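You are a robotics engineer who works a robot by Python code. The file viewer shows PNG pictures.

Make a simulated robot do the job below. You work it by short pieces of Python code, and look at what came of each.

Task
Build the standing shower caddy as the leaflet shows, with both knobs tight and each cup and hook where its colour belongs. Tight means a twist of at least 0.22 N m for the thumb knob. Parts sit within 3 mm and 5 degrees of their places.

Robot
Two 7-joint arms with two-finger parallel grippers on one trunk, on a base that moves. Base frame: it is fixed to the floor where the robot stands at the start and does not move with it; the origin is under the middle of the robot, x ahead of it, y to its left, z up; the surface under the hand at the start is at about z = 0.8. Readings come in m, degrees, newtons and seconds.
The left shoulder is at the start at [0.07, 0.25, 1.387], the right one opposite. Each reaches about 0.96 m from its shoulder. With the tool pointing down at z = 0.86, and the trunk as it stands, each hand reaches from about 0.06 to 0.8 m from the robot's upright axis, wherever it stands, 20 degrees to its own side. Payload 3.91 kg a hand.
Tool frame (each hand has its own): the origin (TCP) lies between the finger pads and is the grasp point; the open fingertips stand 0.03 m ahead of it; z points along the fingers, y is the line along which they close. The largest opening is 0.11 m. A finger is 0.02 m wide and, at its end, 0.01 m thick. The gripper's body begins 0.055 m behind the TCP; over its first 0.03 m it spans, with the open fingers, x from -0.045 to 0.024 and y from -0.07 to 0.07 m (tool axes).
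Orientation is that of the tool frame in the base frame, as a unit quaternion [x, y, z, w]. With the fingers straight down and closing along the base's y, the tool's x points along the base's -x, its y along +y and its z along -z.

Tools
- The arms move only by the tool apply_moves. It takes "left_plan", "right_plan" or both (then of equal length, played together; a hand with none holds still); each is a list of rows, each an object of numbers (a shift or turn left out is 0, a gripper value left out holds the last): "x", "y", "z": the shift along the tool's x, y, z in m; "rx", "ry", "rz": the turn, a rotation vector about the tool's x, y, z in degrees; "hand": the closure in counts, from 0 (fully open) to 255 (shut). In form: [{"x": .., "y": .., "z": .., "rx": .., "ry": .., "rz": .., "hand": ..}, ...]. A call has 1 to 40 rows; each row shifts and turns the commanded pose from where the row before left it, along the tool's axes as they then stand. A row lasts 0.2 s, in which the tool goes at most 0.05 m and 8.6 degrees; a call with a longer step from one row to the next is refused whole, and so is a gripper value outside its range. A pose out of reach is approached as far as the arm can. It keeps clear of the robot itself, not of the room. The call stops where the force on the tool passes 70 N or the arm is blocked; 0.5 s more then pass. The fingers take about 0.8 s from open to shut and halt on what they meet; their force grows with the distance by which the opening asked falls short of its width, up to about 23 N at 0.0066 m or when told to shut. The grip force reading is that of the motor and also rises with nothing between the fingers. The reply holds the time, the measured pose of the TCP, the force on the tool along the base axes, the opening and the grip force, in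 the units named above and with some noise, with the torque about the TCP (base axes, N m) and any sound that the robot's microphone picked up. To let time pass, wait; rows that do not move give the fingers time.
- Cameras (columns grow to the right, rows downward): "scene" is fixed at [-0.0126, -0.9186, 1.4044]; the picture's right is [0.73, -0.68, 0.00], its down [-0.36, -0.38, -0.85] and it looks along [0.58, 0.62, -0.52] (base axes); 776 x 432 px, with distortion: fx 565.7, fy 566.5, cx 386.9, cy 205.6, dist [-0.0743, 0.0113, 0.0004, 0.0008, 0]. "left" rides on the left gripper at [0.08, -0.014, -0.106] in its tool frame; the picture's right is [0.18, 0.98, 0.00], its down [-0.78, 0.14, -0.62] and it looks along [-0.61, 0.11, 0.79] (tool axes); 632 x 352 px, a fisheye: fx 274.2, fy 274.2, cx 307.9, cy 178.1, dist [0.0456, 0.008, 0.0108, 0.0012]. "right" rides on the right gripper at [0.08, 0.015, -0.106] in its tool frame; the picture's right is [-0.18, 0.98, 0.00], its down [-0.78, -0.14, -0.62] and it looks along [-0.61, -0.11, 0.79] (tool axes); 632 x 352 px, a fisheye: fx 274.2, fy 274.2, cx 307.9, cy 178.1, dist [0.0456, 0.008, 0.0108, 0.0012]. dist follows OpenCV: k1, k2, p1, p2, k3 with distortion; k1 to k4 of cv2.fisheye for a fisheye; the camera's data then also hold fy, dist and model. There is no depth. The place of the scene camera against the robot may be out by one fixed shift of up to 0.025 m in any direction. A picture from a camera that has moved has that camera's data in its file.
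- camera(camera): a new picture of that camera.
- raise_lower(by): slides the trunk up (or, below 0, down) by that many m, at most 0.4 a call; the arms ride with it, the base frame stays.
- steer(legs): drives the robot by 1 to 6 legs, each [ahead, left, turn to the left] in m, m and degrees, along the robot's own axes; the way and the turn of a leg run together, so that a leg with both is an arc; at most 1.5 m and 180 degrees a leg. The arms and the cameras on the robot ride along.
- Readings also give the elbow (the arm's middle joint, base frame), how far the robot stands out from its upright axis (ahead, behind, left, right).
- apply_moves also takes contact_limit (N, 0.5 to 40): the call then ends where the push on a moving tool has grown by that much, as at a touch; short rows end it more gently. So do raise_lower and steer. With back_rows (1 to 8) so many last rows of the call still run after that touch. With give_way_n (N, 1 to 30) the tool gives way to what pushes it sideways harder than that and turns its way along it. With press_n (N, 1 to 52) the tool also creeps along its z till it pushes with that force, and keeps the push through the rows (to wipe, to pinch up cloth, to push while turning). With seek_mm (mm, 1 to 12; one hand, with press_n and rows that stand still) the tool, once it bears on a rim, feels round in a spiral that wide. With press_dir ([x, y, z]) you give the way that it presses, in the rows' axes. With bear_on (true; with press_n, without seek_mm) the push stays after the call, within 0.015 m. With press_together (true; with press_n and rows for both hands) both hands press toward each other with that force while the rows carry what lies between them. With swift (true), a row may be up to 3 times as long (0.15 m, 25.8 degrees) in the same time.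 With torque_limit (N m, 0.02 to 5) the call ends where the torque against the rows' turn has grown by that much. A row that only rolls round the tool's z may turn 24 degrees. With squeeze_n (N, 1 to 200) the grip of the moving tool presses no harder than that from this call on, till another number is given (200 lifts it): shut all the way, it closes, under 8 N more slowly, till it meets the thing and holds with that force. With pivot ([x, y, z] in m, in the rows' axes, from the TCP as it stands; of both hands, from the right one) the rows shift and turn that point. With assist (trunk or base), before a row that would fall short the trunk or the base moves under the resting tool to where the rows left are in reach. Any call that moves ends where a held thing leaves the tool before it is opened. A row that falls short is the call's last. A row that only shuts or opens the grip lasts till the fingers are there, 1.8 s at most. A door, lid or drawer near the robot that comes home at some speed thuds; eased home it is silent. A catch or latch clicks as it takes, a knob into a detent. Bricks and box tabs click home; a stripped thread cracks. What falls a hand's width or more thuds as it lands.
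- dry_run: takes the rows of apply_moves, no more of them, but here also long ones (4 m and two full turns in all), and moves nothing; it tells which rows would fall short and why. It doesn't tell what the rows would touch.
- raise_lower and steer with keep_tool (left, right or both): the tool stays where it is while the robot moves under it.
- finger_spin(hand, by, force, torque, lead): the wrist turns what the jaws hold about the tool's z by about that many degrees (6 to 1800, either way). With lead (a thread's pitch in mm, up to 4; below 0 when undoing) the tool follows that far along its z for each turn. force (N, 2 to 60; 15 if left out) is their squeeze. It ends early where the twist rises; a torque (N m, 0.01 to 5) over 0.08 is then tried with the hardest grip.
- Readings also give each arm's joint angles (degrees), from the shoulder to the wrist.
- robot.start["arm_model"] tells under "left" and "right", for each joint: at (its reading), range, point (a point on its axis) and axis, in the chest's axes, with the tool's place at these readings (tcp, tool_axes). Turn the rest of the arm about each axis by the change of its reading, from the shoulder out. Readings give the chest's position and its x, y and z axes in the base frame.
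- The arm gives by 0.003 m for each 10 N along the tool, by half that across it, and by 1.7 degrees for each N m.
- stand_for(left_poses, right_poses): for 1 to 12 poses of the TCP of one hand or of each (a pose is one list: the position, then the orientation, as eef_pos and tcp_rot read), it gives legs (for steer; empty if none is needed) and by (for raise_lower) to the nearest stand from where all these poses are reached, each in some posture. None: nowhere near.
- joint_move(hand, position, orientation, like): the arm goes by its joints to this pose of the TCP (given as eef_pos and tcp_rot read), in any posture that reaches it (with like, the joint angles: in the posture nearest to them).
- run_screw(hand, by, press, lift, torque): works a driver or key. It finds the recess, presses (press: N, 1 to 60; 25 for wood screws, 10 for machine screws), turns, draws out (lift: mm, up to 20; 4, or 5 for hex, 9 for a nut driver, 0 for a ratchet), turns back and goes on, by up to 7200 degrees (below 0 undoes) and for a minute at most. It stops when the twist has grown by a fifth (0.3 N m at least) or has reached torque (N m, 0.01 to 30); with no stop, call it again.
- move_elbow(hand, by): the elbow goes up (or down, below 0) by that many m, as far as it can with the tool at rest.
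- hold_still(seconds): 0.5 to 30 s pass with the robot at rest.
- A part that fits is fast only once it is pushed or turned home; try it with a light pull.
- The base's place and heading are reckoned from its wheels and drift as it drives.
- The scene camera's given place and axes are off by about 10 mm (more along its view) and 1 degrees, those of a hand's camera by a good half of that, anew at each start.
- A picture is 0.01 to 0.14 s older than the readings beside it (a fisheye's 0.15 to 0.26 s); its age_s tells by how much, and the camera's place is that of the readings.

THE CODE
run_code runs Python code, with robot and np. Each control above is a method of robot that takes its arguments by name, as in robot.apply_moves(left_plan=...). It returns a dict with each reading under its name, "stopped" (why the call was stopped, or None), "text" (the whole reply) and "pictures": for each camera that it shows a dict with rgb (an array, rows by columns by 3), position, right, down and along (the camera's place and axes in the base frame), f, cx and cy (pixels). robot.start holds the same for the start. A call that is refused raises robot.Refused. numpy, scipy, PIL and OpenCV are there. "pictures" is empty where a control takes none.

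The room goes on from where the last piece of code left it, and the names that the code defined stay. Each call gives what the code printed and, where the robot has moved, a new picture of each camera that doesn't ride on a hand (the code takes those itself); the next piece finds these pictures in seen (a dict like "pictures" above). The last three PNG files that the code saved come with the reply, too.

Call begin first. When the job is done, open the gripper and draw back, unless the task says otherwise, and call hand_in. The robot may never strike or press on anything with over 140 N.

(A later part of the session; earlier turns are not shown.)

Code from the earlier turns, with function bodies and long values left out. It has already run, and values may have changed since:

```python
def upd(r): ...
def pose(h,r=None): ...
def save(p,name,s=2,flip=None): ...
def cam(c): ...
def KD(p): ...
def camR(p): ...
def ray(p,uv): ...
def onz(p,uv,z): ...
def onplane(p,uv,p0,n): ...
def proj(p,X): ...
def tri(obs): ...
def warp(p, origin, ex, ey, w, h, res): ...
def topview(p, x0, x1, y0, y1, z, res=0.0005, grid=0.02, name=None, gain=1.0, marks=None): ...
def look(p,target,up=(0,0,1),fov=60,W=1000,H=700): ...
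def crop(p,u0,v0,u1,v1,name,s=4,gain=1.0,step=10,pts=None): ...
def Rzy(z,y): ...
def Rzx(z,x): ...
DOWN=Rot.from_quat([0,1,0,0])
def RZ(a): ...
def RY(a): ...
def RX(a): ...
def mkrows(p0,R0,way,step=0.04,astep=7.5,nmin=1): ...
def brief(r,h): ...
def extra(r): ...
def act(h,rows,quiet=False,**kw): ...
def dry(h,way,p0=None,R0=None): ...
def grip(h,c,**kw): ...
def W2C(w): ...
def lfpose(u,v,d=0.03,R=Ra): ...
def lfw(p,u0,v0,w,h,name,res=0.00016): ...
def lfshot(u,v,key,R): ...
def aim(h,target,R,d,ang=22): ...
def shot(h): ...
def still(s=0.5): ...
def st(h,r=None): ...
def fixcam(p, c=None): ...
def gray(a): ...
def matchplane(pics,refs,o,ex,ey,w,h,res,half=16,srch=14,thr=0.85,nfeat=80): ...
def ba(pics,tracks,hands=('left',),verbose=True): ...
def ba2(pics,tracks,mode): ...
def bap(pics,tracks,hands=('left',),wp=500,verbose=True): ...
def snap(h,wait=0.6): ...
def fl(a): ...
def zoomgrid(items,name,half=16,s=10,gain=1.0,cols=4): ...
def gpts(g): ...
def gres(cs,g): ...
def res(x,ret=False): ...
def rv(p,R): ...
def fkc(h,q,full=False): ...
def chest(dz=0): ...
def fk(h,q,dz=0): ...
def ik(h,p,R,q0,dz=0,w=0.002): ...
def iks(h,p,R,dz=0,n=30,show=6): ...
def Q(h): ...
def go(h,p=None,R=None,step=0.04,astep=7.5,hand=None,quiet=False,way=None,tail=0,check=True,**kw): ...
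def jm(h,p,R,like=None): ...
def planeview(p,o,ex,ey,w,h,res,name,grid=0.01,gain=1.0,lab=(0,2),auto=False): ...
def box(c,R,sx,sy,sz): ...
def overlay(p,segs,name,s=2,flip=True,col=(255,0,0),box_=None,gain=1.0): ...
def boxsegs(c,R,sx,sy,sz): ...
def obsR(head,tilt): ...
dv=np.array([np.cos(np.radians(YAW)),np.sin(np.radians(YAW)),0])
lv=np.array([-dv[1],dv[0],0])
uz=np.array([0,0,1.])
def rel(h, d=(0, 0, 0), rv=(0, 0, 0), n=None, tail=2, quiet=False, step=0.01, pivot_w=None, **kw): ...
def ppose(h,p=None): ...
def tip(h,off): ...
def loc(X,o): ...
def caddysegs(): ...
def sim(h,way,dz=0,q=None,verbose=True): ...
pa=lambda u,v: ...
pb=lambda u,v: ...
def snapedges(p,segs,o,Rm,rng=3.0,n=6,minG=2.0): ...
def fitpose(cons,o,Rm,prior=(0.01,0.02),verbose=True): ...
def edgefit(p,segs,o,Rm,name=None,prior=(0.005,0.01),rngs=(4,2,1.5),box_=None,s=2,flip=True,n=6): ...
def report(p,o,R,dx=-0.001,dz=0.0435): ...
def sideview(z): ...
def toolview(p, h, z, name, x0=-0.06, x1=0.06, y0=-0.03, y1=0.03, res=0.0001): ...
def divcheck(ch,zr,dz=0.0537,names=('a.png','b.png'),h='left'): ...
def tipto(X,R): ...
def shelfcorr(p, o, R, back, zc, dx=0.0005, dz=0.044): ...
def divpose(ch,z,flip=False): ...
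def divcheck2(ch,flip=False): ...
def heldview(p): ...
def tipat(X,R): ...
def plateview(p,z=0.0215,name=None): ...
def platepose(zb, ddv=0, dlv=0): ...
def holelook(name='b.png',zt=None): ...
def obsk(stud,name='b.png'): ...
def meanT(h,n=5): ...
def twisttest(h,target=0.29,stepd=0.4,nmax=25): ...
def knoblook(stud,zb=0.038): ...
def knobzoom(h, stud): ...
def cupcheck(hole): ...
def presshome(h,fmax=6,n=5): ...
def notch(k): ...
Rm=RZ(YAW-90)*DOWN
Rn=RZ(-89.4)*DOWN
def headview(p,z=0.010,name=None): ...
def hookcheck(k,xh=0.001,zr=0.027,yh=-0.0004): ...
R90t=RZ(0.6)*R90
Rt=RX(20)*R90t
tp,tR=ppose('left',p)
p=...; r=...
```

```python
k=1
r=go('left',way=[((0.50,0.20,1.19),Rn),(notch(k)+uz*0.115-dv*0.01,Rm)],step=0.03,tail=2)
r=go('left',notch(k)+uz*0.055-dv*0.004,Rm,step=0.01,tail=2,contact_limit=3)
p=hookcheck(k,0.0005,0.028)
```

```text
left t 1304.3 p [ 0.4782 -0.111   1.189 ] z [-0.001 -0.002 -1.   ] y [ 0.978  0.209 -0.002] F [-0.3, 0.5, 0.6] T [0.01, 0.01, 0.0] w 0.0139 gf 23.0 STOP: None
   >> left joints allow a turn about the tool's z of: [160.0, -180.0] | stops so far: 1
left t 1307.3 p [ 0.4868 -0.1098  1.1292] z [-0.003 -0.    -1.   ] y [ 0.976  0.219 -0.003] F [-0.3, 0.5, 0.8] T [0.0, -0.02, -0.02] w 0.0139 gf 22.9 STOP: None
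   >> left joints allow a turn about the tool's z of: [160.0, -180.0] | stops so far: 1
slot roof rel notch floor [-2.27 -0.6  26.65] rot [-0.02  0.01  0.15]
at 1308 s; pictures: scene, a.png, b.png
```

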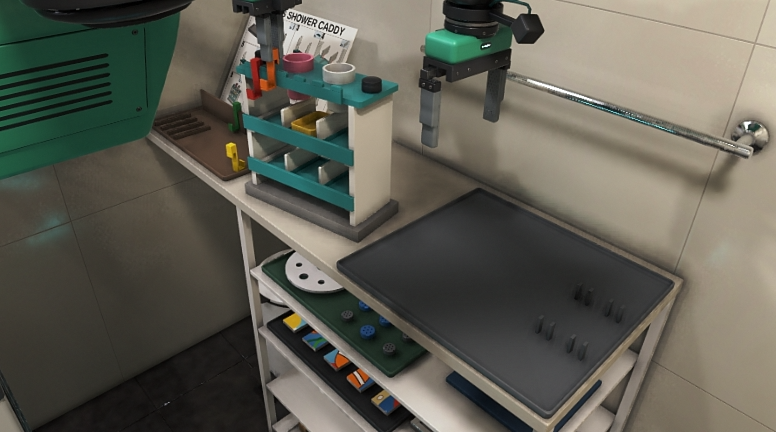

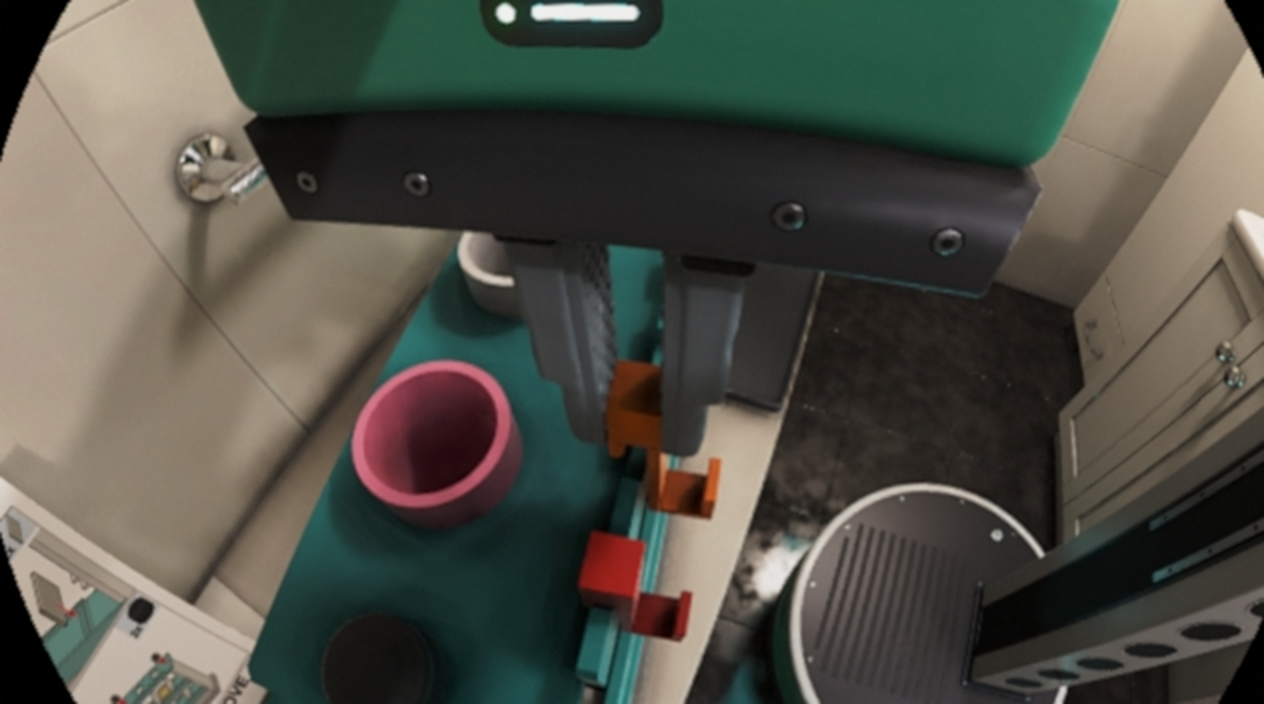

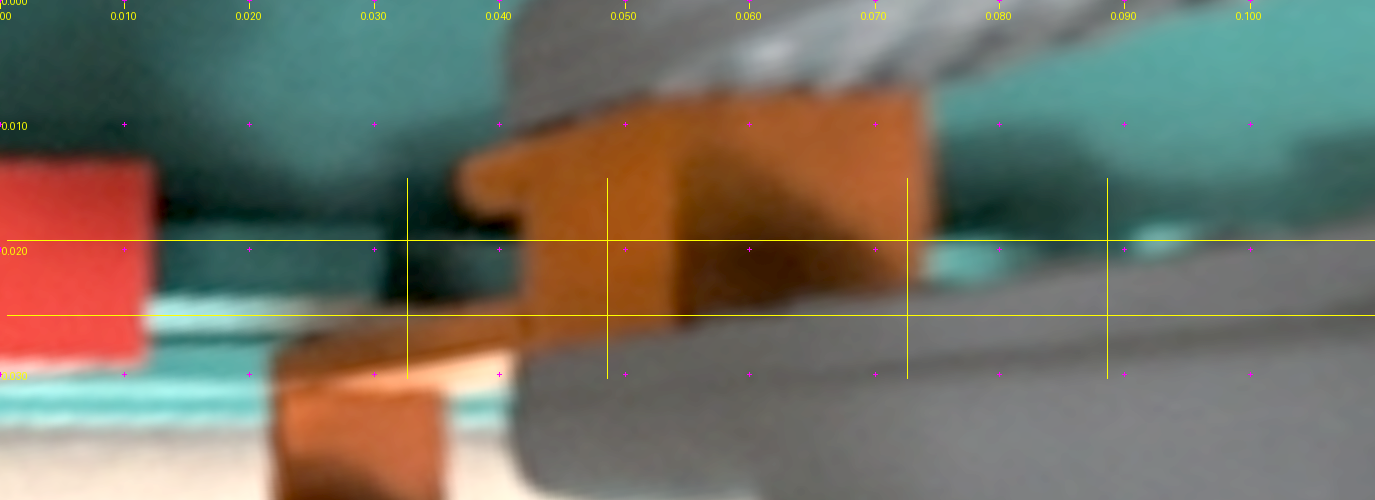

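```python
r=rel('left',dv*0.0013+lv*0.0009-uz*0.011,contact_limit=3)
p=hookcheck(k,0.0005,0.028)
```

```text
left t 1309.0 p [ 0.4878 -0.1088  1.1186] z [-0.001 -0.002 -1.   ] y [ 0.976  0.219 -0.002] F [0.4, 0.5, 0.4] T [0.02, -0.02, -0.01] w 0.0139 gf 23.1 STOP: None
   >> left joints allow a turn about the tool's z of: [160.0, -180.0] | stops so far: 1
slot roof rel notch floor [-1.44 -1.08 15.75] rot [-0.11  0.05  0.23]
at 1310 s; pictures: scene, a.png, b.png
```

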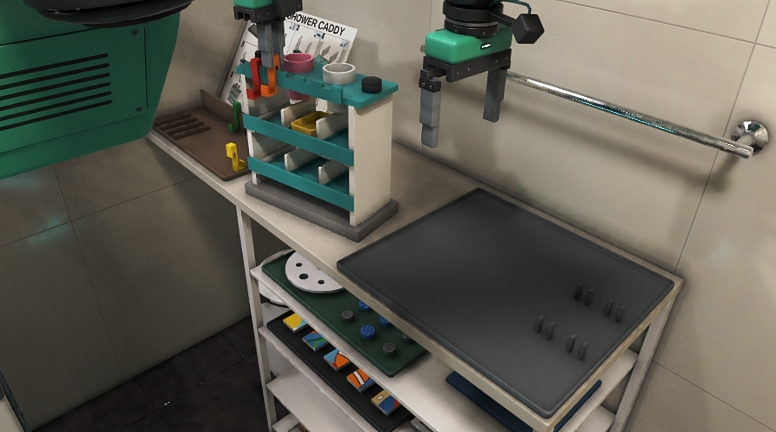

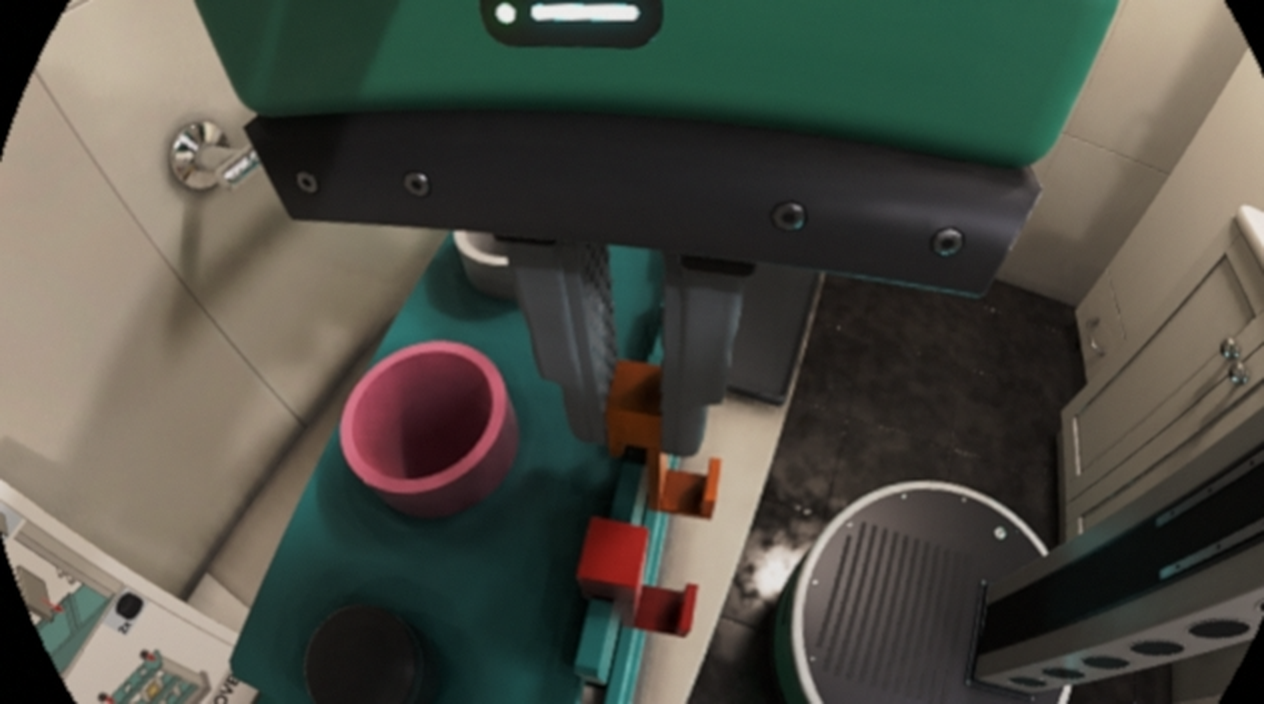

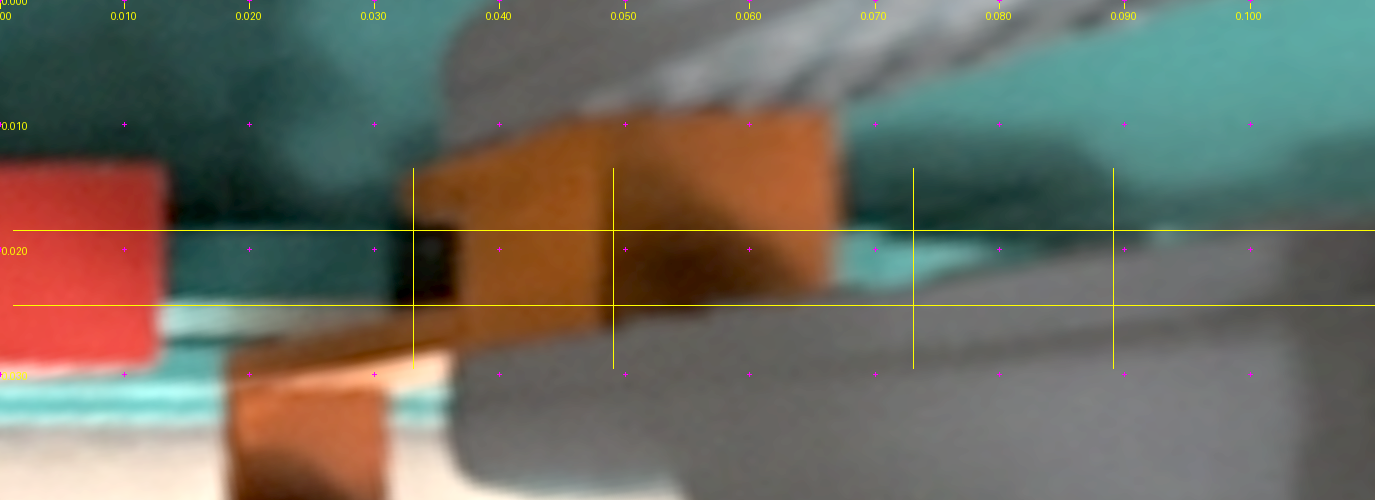

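```python
r=rel('left',dv*0.0002+lv*0.0002-uz*0.0155,contact_limit=3,step=0.004)
p=hookcheck(k,0.0005,0.028)
```

```text
left t 1311.2 p [ 0.4896 -0.1093  1.1045] z [-0.003 -0.    -1.   ] y [ 0.976  0.219 -0.003] F [-0.7, 0.5, 0.9] T [0.02, 0.03, -0.01] w 0.0139 gf 22.8 STOP: stopped in row 6 (left hand): the force on the tool changed by as much as was asked; the commanded pose now lies on the row's line, as far along as the tool got
   >> left joints allow a turn about the tool's z of: [160.0, -180.0] | stops so far: 1 | stopped in row 6 (left hand): the force on the tool changed by as much as was asked; the commanded pose now lies on the row's line, as far along as the tool got
slot roof rel notch floor [-0.68  0.36  1.98] rot [-0.11  0.01  0.18]
at 1312 s; pictures: scene, a.png, b.png
```

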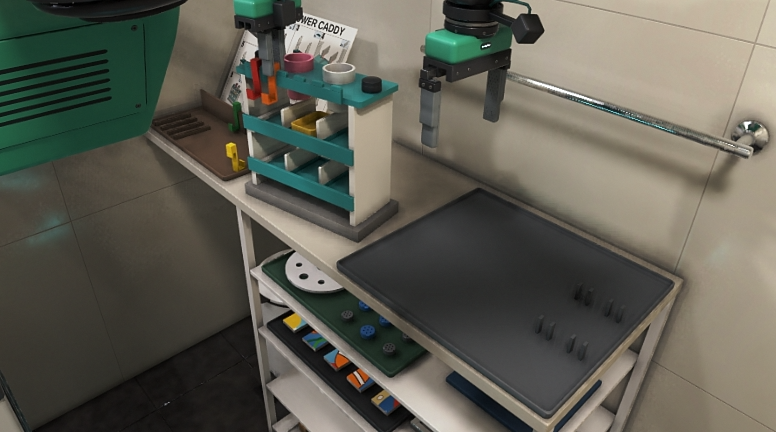

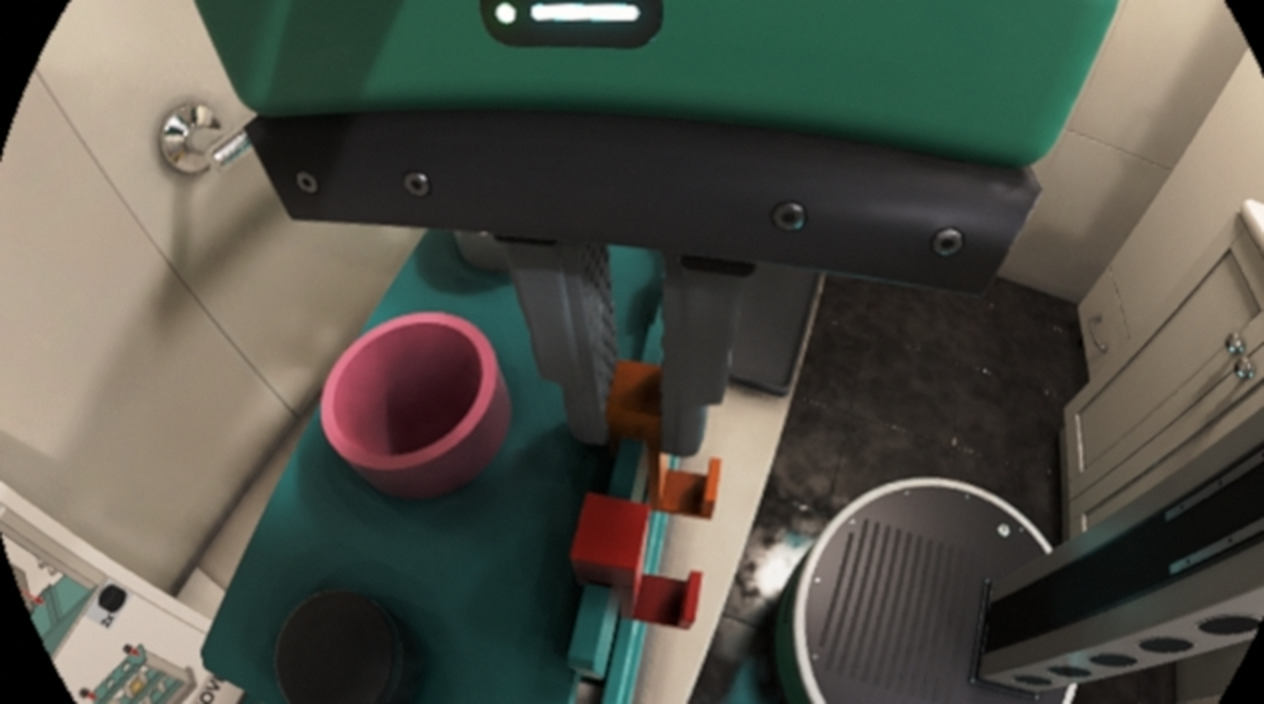

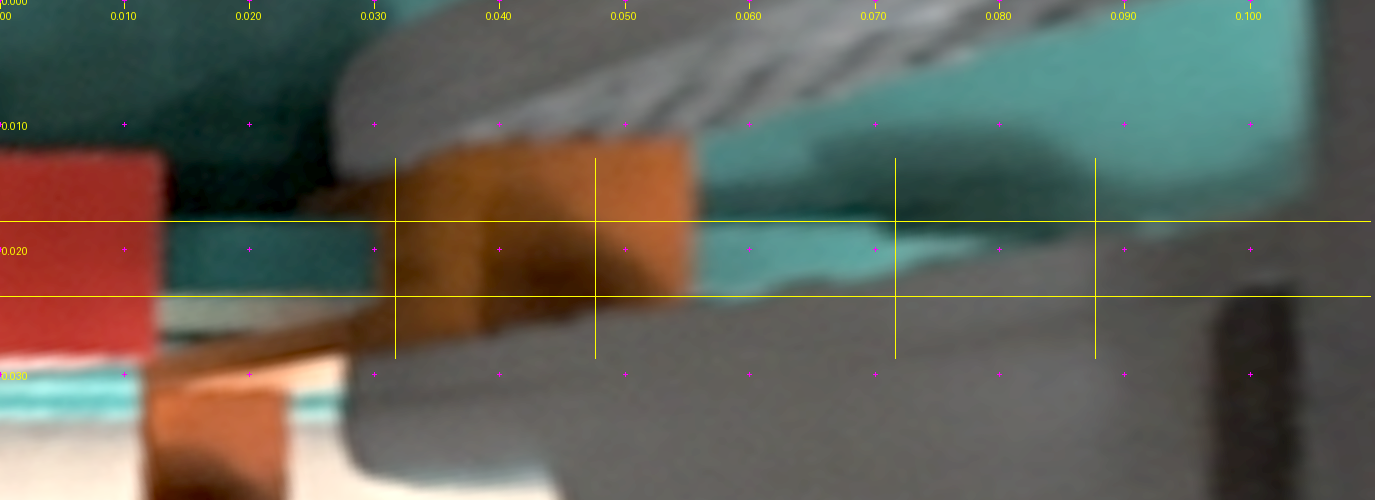

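```python
presshome('left',4.5)
r=grip('left',W2C(0.028))
r=rel('left',uz*0.05,contact_limit=4)
p=snap('left'); save(p,'a.png',2,flip=True)
planeview(p,notch(k)+uz*0.0175+dv*0.02+lv*0.06,-lv,-dv,0.11,0.05,0.00008,'b.png',lab=None,auto=True);
```

```text
0 [-58.1  39.7 279.9] [-0.1  0.3  2.2] []
1 [-58.2  39.8 279.9] [ 0.4 -0.4  4.7] []
left t 1315.7 p [ 0.4889 -0.1077  1.1027] z [-0.002 -0.003 -1.   ] y [ 0.976  0.219 -0.003] F [0.3, 0.6, 0.1] T [0.0, 0.01, 0.01] w 0.028 gf 0.0 STOP: None
   >> left joints allow a turn about the tool's z of: [160.0, -180.0] | stops so far: 1
left t 1318.3 p [ 0.4884 -0.1081  1.1529] z [-0.002 -0.003 -1.   ] y [ 0.976  0.219 -0.003] F [0.1, -0.1, -0.3] T [0.0, 0.05, -0.02] w 0.028 gf 0.1 STOP: None
   >> left joints allow a turn about the tool's z of: [160.0, -180.0] | stops so far: 1
at 1319 s; pictures: scene, a.png, b.png
```

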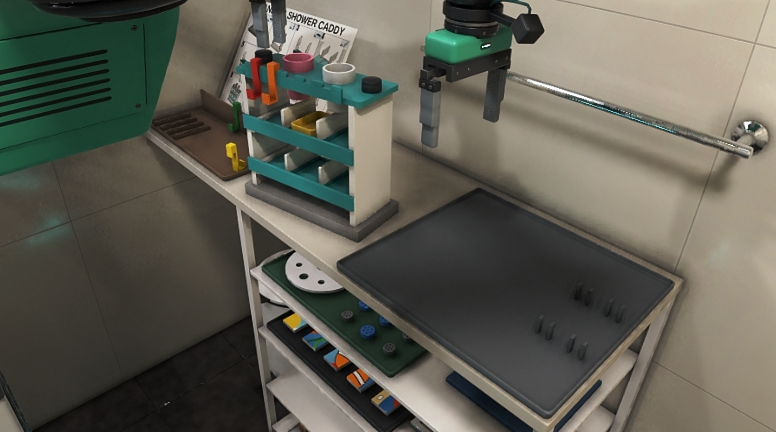

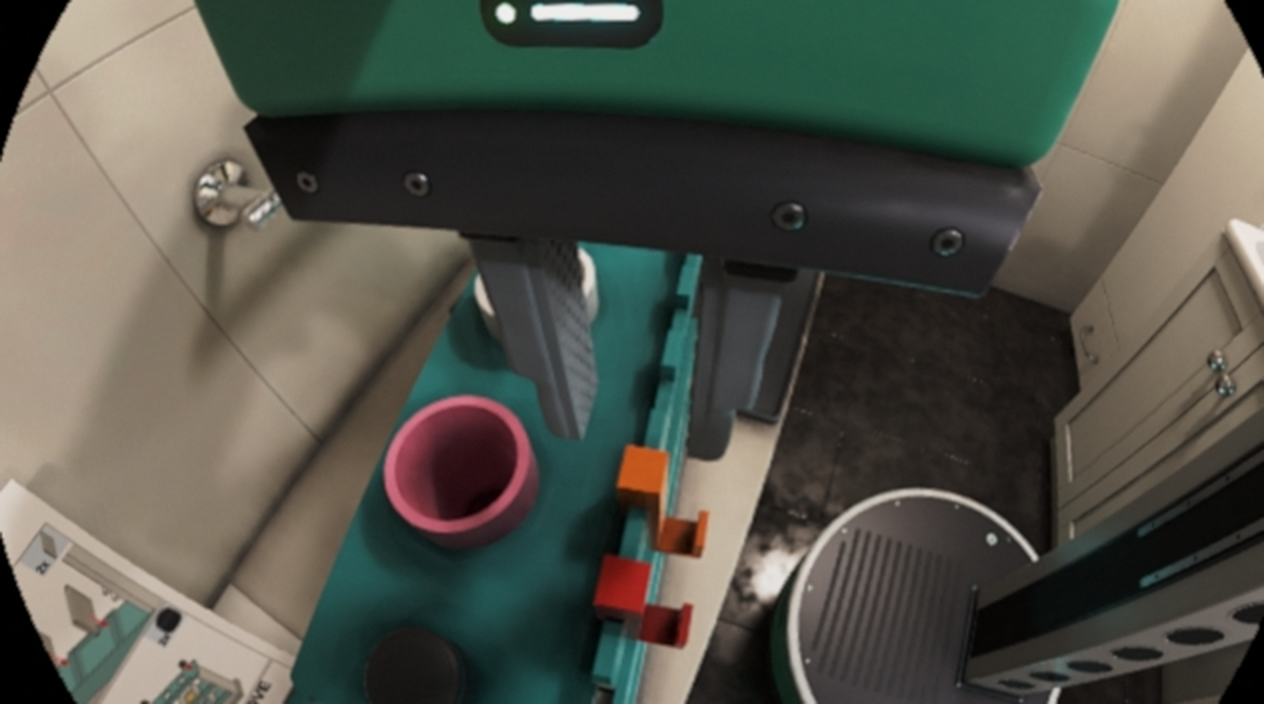

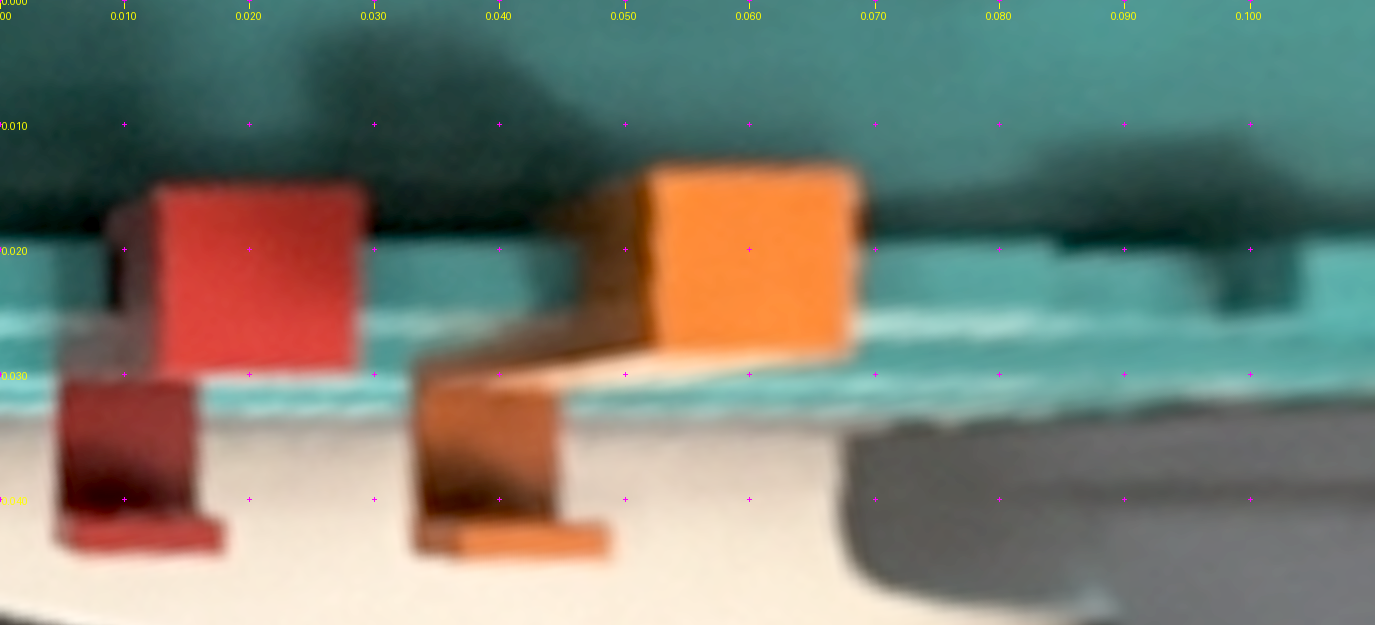

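```python
r=go('left',way=[(notch(1)+uz*0.115,Rm),((0.50,0.20,1.19),Rn),((0.585,0.26,1.0),Rn),((0.603,0.260,0.925),Rn)],step=0.035,hand=W2C(0.032),tail=3)
p=snap('left'); save(p,'a.png',2,flip=True); tp,tR=ppose('left',p); print(tp,Q('left'))
_=headview(p,tp[2]-0.8807,'b.png')
```

```text
left t 1324.5 p [0.6037 0.2605 0.9265] z [ 0.006  0.003 -1.   ] y [1.    0.008 0.006] F [-0.4, 0.6, 0.1] T [-0.02, 0.0, -0.03] w 0.0325 gf 0.1 STOP: None
   >> left joints allow a turn about the tool's z of: [80.0, -260.0] | stops so far: 1
[0.6054 0.2608 0.9269] [ 61.5  62.  -89.   62.2  89.2 -61.8 -88.9]
at 1325 s; pictures: scene, a.png, b.png
```

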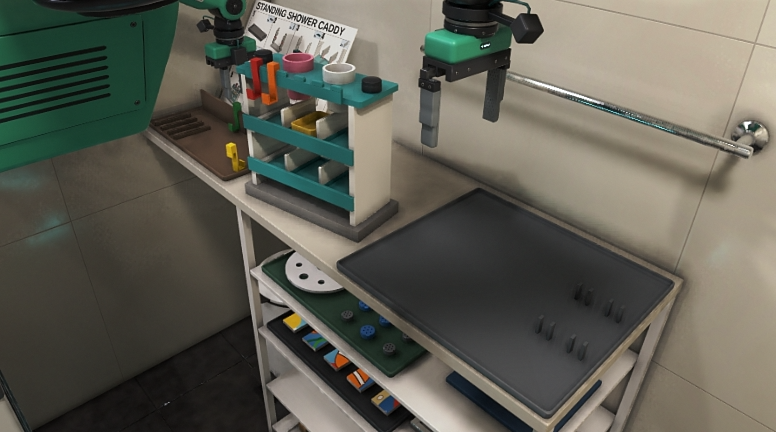

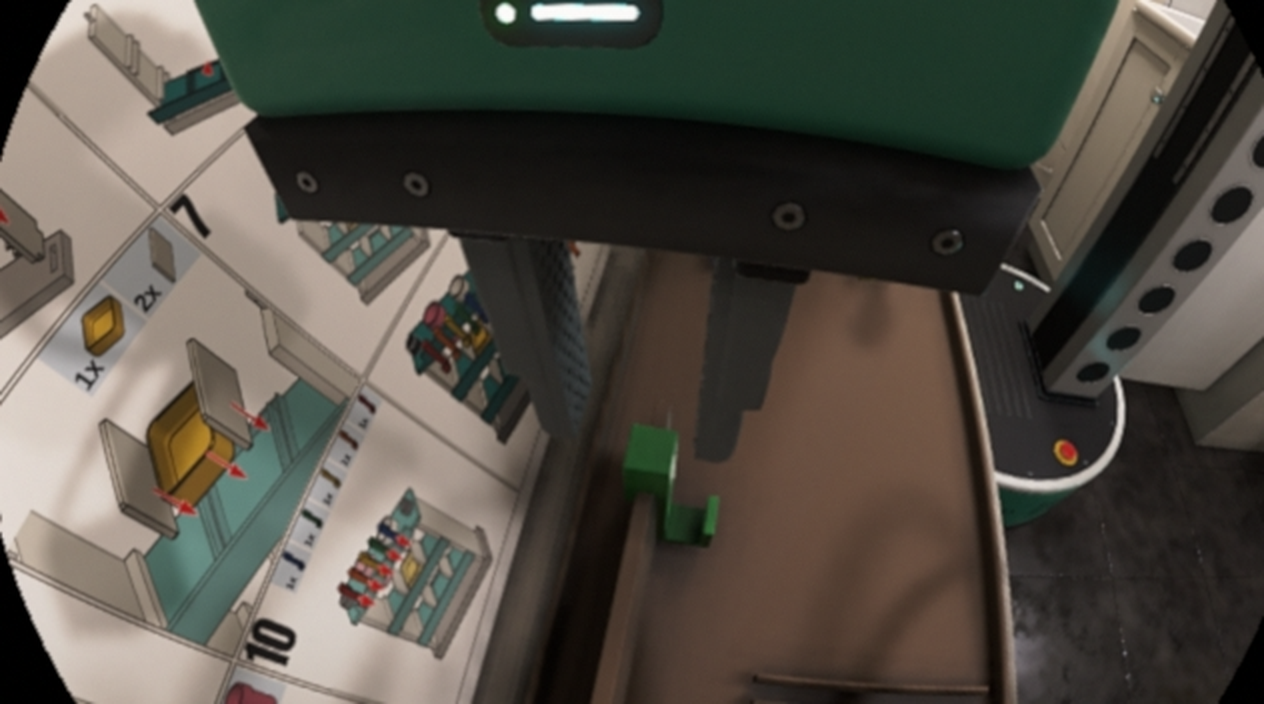

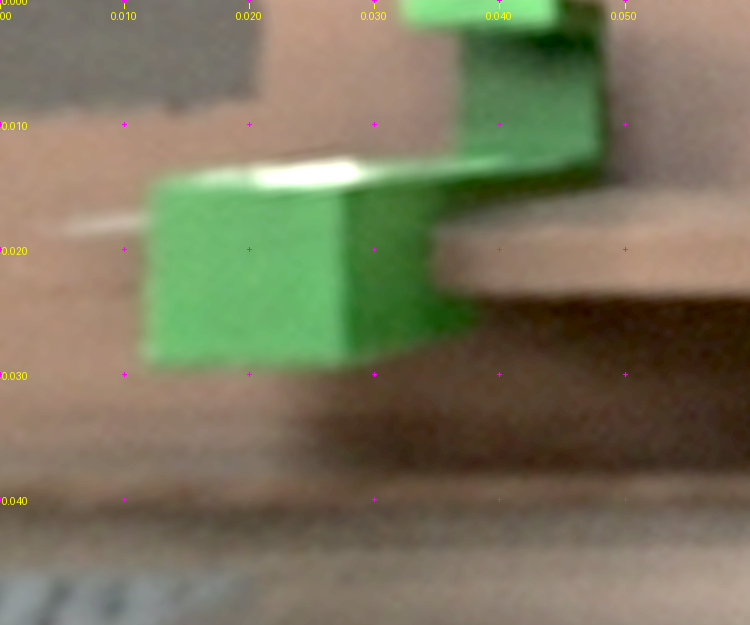

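```python
r=go('left',(0.6025,0.2602,0.8902),Rn,step=0.01,tail=2,contact_limit=4)
if r['stopped'] is None:
    r=grip('left',255)
    r=rel('left',(0,0,0.025),contact_limit=4)
    if r['stopped'] is None:
        r=go('left',(0.585,0.26,0.98),Rn,step=0.02,tail=2)
    p=snap('left'); save(p,'a.png',2,flip=True)
    _=headview(p,0.010,'b.png')
```

```text
left t 1327.1 p [0.6024 0.2584 0.8905] z [-0.001  0.007 -1.   ] y [ 1.     0.011 -0.001] F [0.4, -0.2, 0.0] T [-0.02, -0.05, 0.03] w 0.0325 gf 0.1 STOP: None
   >> left joints allow a turn about the tool's z of: [80.0, -260.0] | stops so far: 1
left t 1328.1 p [0.6028 0.2586 0.89  ] z [-0.004  0.004 -1.   ] y [ 1.     0.011 -0.004] F [-0.8, -0.7, 0.4] T [-0.01, -0.01, -0.03] w 0.0143 gf 23.1 STOP: None
   >> left joints allow a turn about the tool's z of: [80.0, -260.0] | stops so far: 1
left t 1329.7 p [0.6023 0.2575 0.914 ] z [-0.004  0.004 -1.   ] y [ 1.     0.011 -0.004] F [-0.4, -0.4, -0.3] T [-0.02, 0.02, -0.01] w 0.0143 gf 22.5 STOP: None
   >> left joints allow a turn about the tool's z of: [80.0, -260.0] | stops so far: 1
left t 1331.2 p [0.5861 0.2626 0.9807] z [-0.001 -0.004 -1.   ] y [ 1.     0.01  -0.001] F [0.2, -0.1, 1.0] T [-0.02, -0.02, 0.04] w 0.0143 gf 23.3 STOP: None
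   >> left joints allow a turn about the tool's z of: [80.0, -250.0] | stops so far: 1
at 1332 s; pictures: scene, a.png, b.png
```

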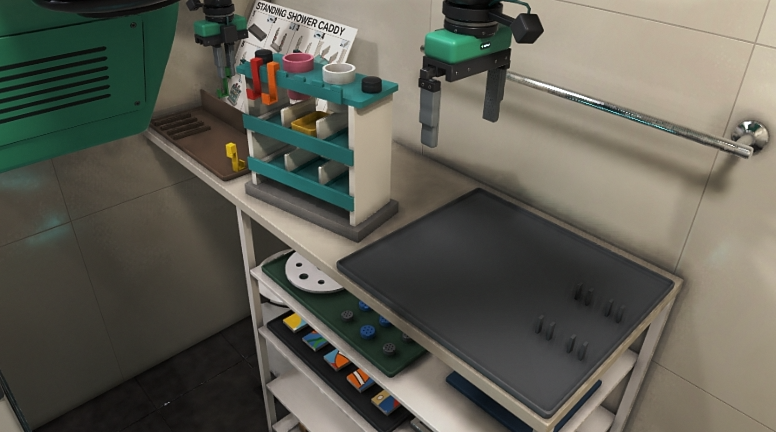

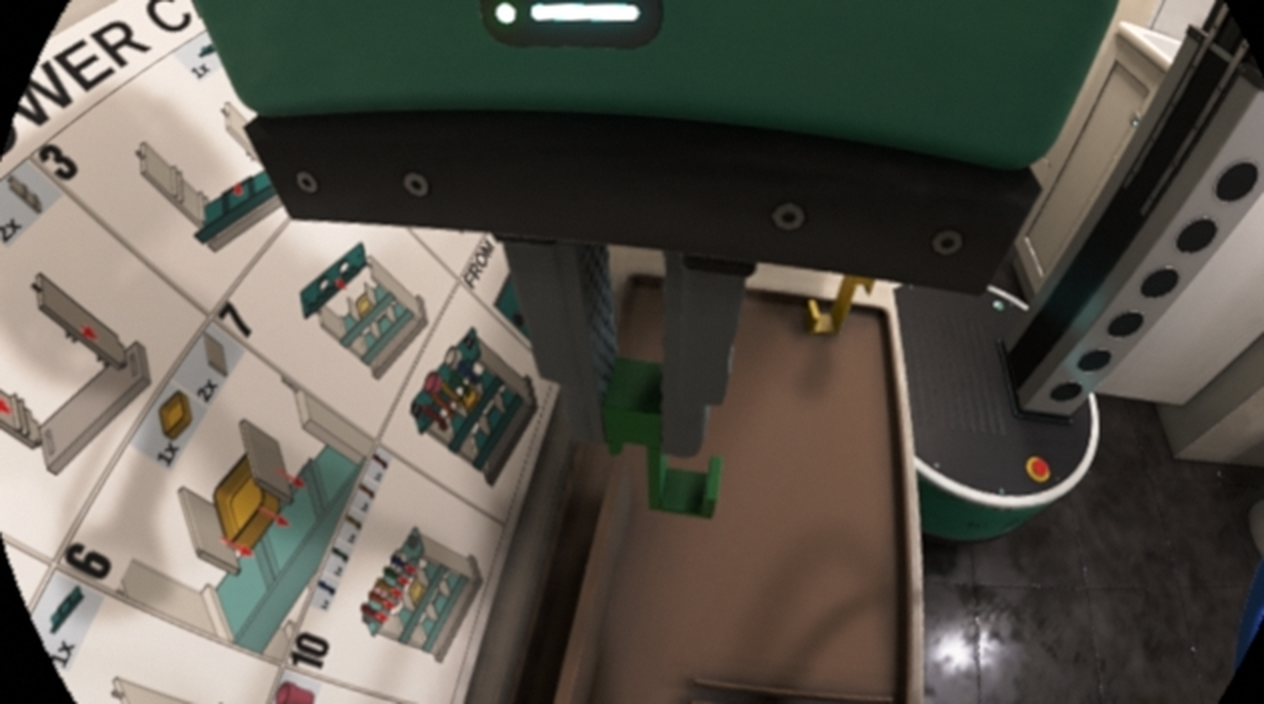

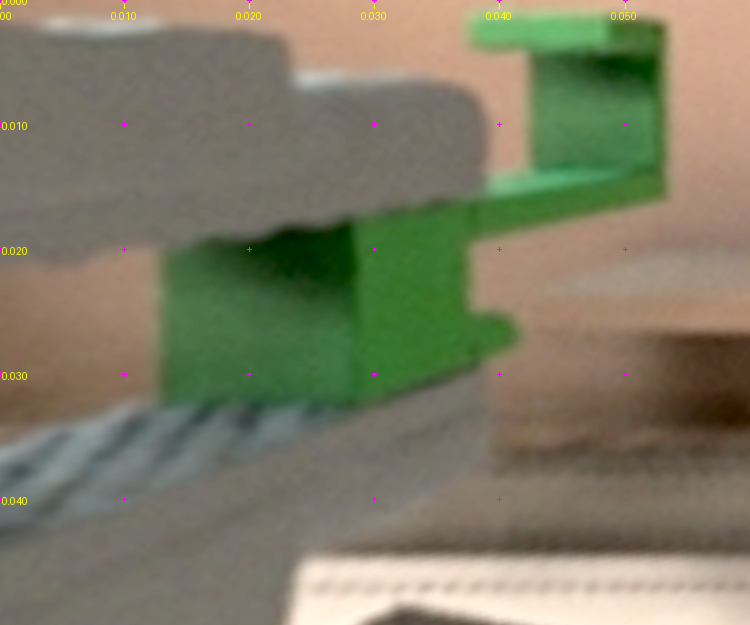

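```python
k=3
r=go('left',way=[((0.50,0.20,1.19),Rn),(notch(k)+uz*0.115-dv*0.01,Rm)],step=0.03,tail=2)
r=go('left',notch(k)+uz*0.055-dv*0.004,Rm,step=0.01,tail=2,contact_limit=3)
p=hookcheck(k,0.0006,0.027)
```

```text
left t 1337.3 p [ 0.4968 -0.1928  1.1862] z [ 0.001  0.002 -1.   ] y [0.976 0.216 0.002] F [0.0, 0.7, -0.5] T [-0.03, -0.02, -0.02] w 0.0143 gf 23.4 STOP: None
   >> left joints allow a turn about the tool's z of: [170.0, -170.0] | stops so far: 1
left t 1340.1 p [ 0.5024 -0.1862  1.1328] z [ 0.001  0.002 -1.   ] y [0.976 0.216 0.002] F [-0.5, -0.7, 0.2] T [0.02, -0.02, -0.02] w 0.0143 gf 22.9 STOP: None
   >> left joints allow a turn about the tool's z of: [170.0, -180.0] | stops so far: 1
slot roof rel notch floor [-4.77  2.9  30.34] rot [0.07 0.   0.07]
at 1341 s; pictures: scene, a.png, b.png
```

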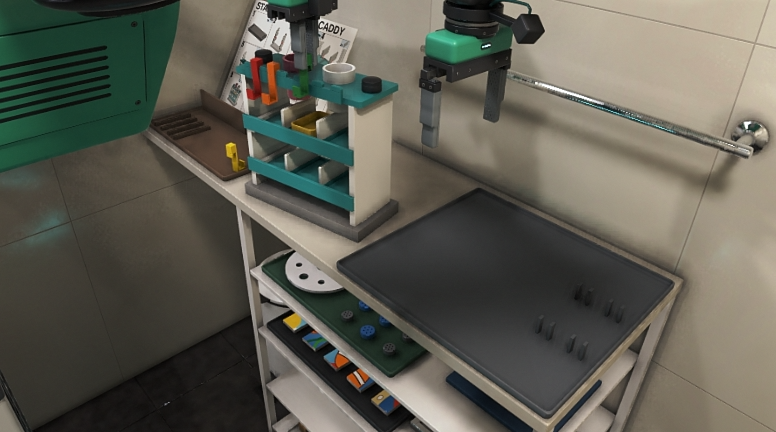

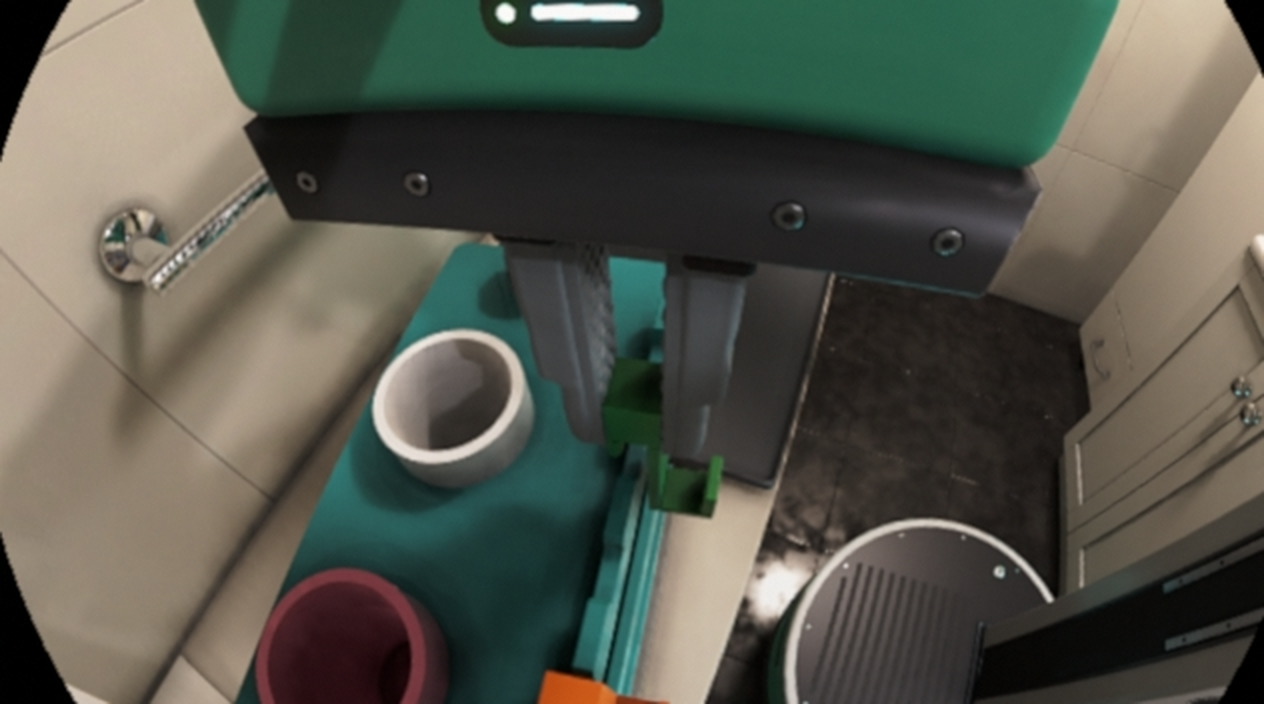

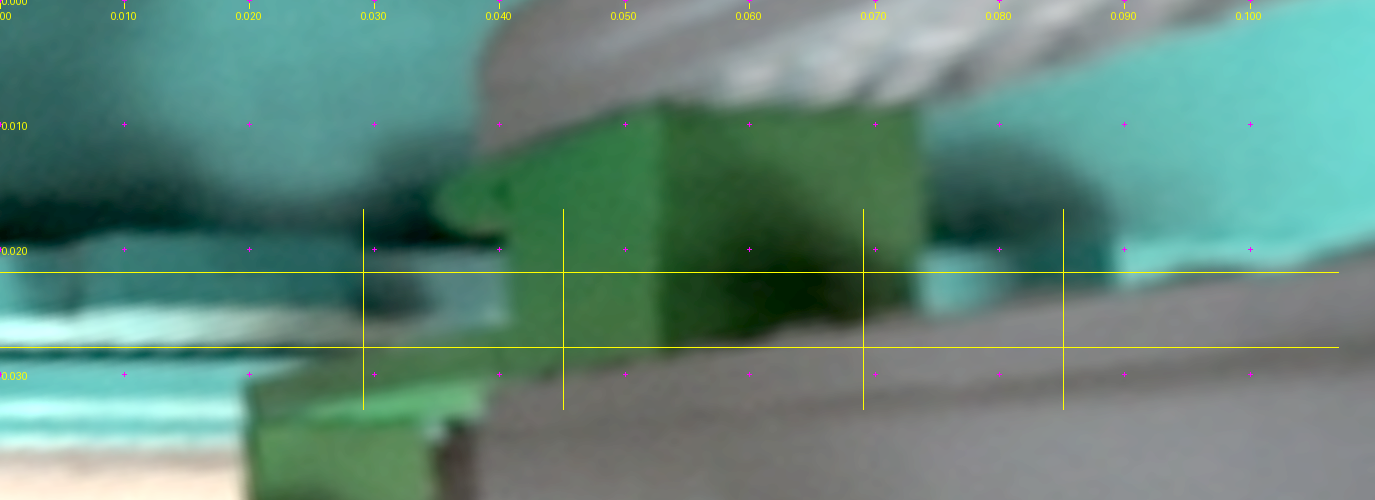

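```python
r=rel('left',dv*0.003-lv*0.002-uz*0.013,contact_limit=3)
p=hookcheck(k,0.0006,0.027)
```

```text
left t 1341.8 p [ 0.5053 -0.1882  1.1196] z [ 0.001  0.002 -1.   ] y [0.976 0.216 0.002] F [-0.9, 0.8, -0.5] T [-0.01, 0.04, 0.0] w 0.0143 gf 22.8 STOP: None
   >> left joints allow a turn about the tool's z of: [170.0, -180.0] | stops so far: 1
slot roof rel notch floor [-0.99 -1.55 18.26] rot [-0.05  0.06  0.14]
at 1342 s; pictures: scene, a.png, b.png
```

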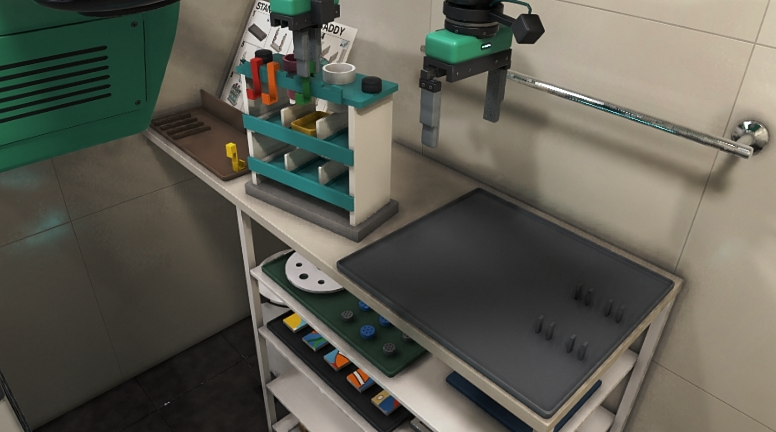

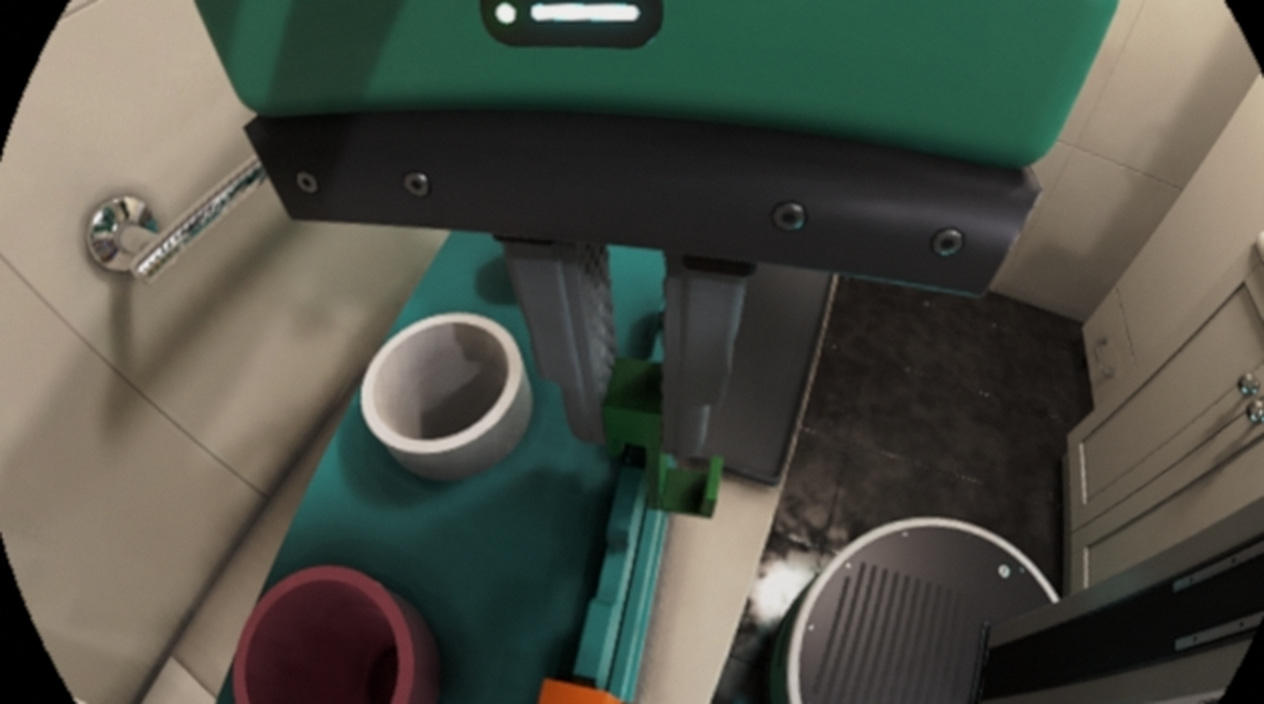

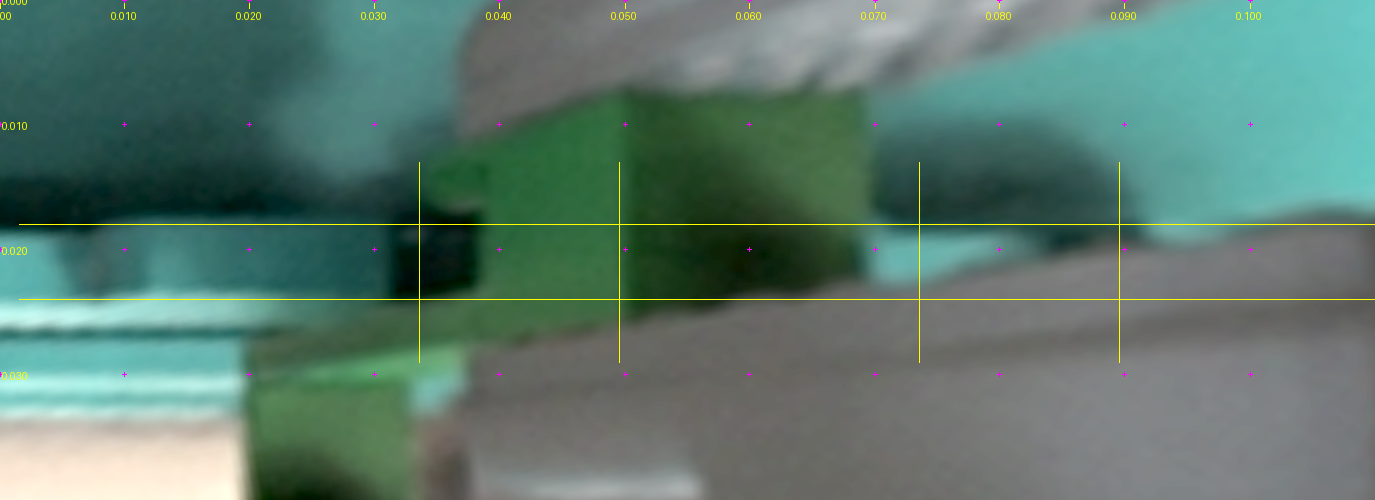

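```python
r=rel('left',dv*0.0004+lv*0.0006-uz*0.018,contact_limit=3,step=0.004)
p=hookcheck(k,0.0006,0.027)
```

```text
left t 1344.0 p [ 0.5067 -0.1878  1.1009] z [ 0.001  0.002 -1.   ] y [0.976 0.216 0.002] F [-0.2, -0.2, 0.3] T [0.0, -0.06, 0.01] w 0.0143 gf 22.9 STOP: None
   >> left joints allow a turn about the tool's z of: [170.0, -180.0] | stops so far: 1
slot roof rel notch floor [-1.    0.07 -0.78] rot [0.01 0.   0.06]
at 1345 s; pictures: scene, a.png, b.png
```

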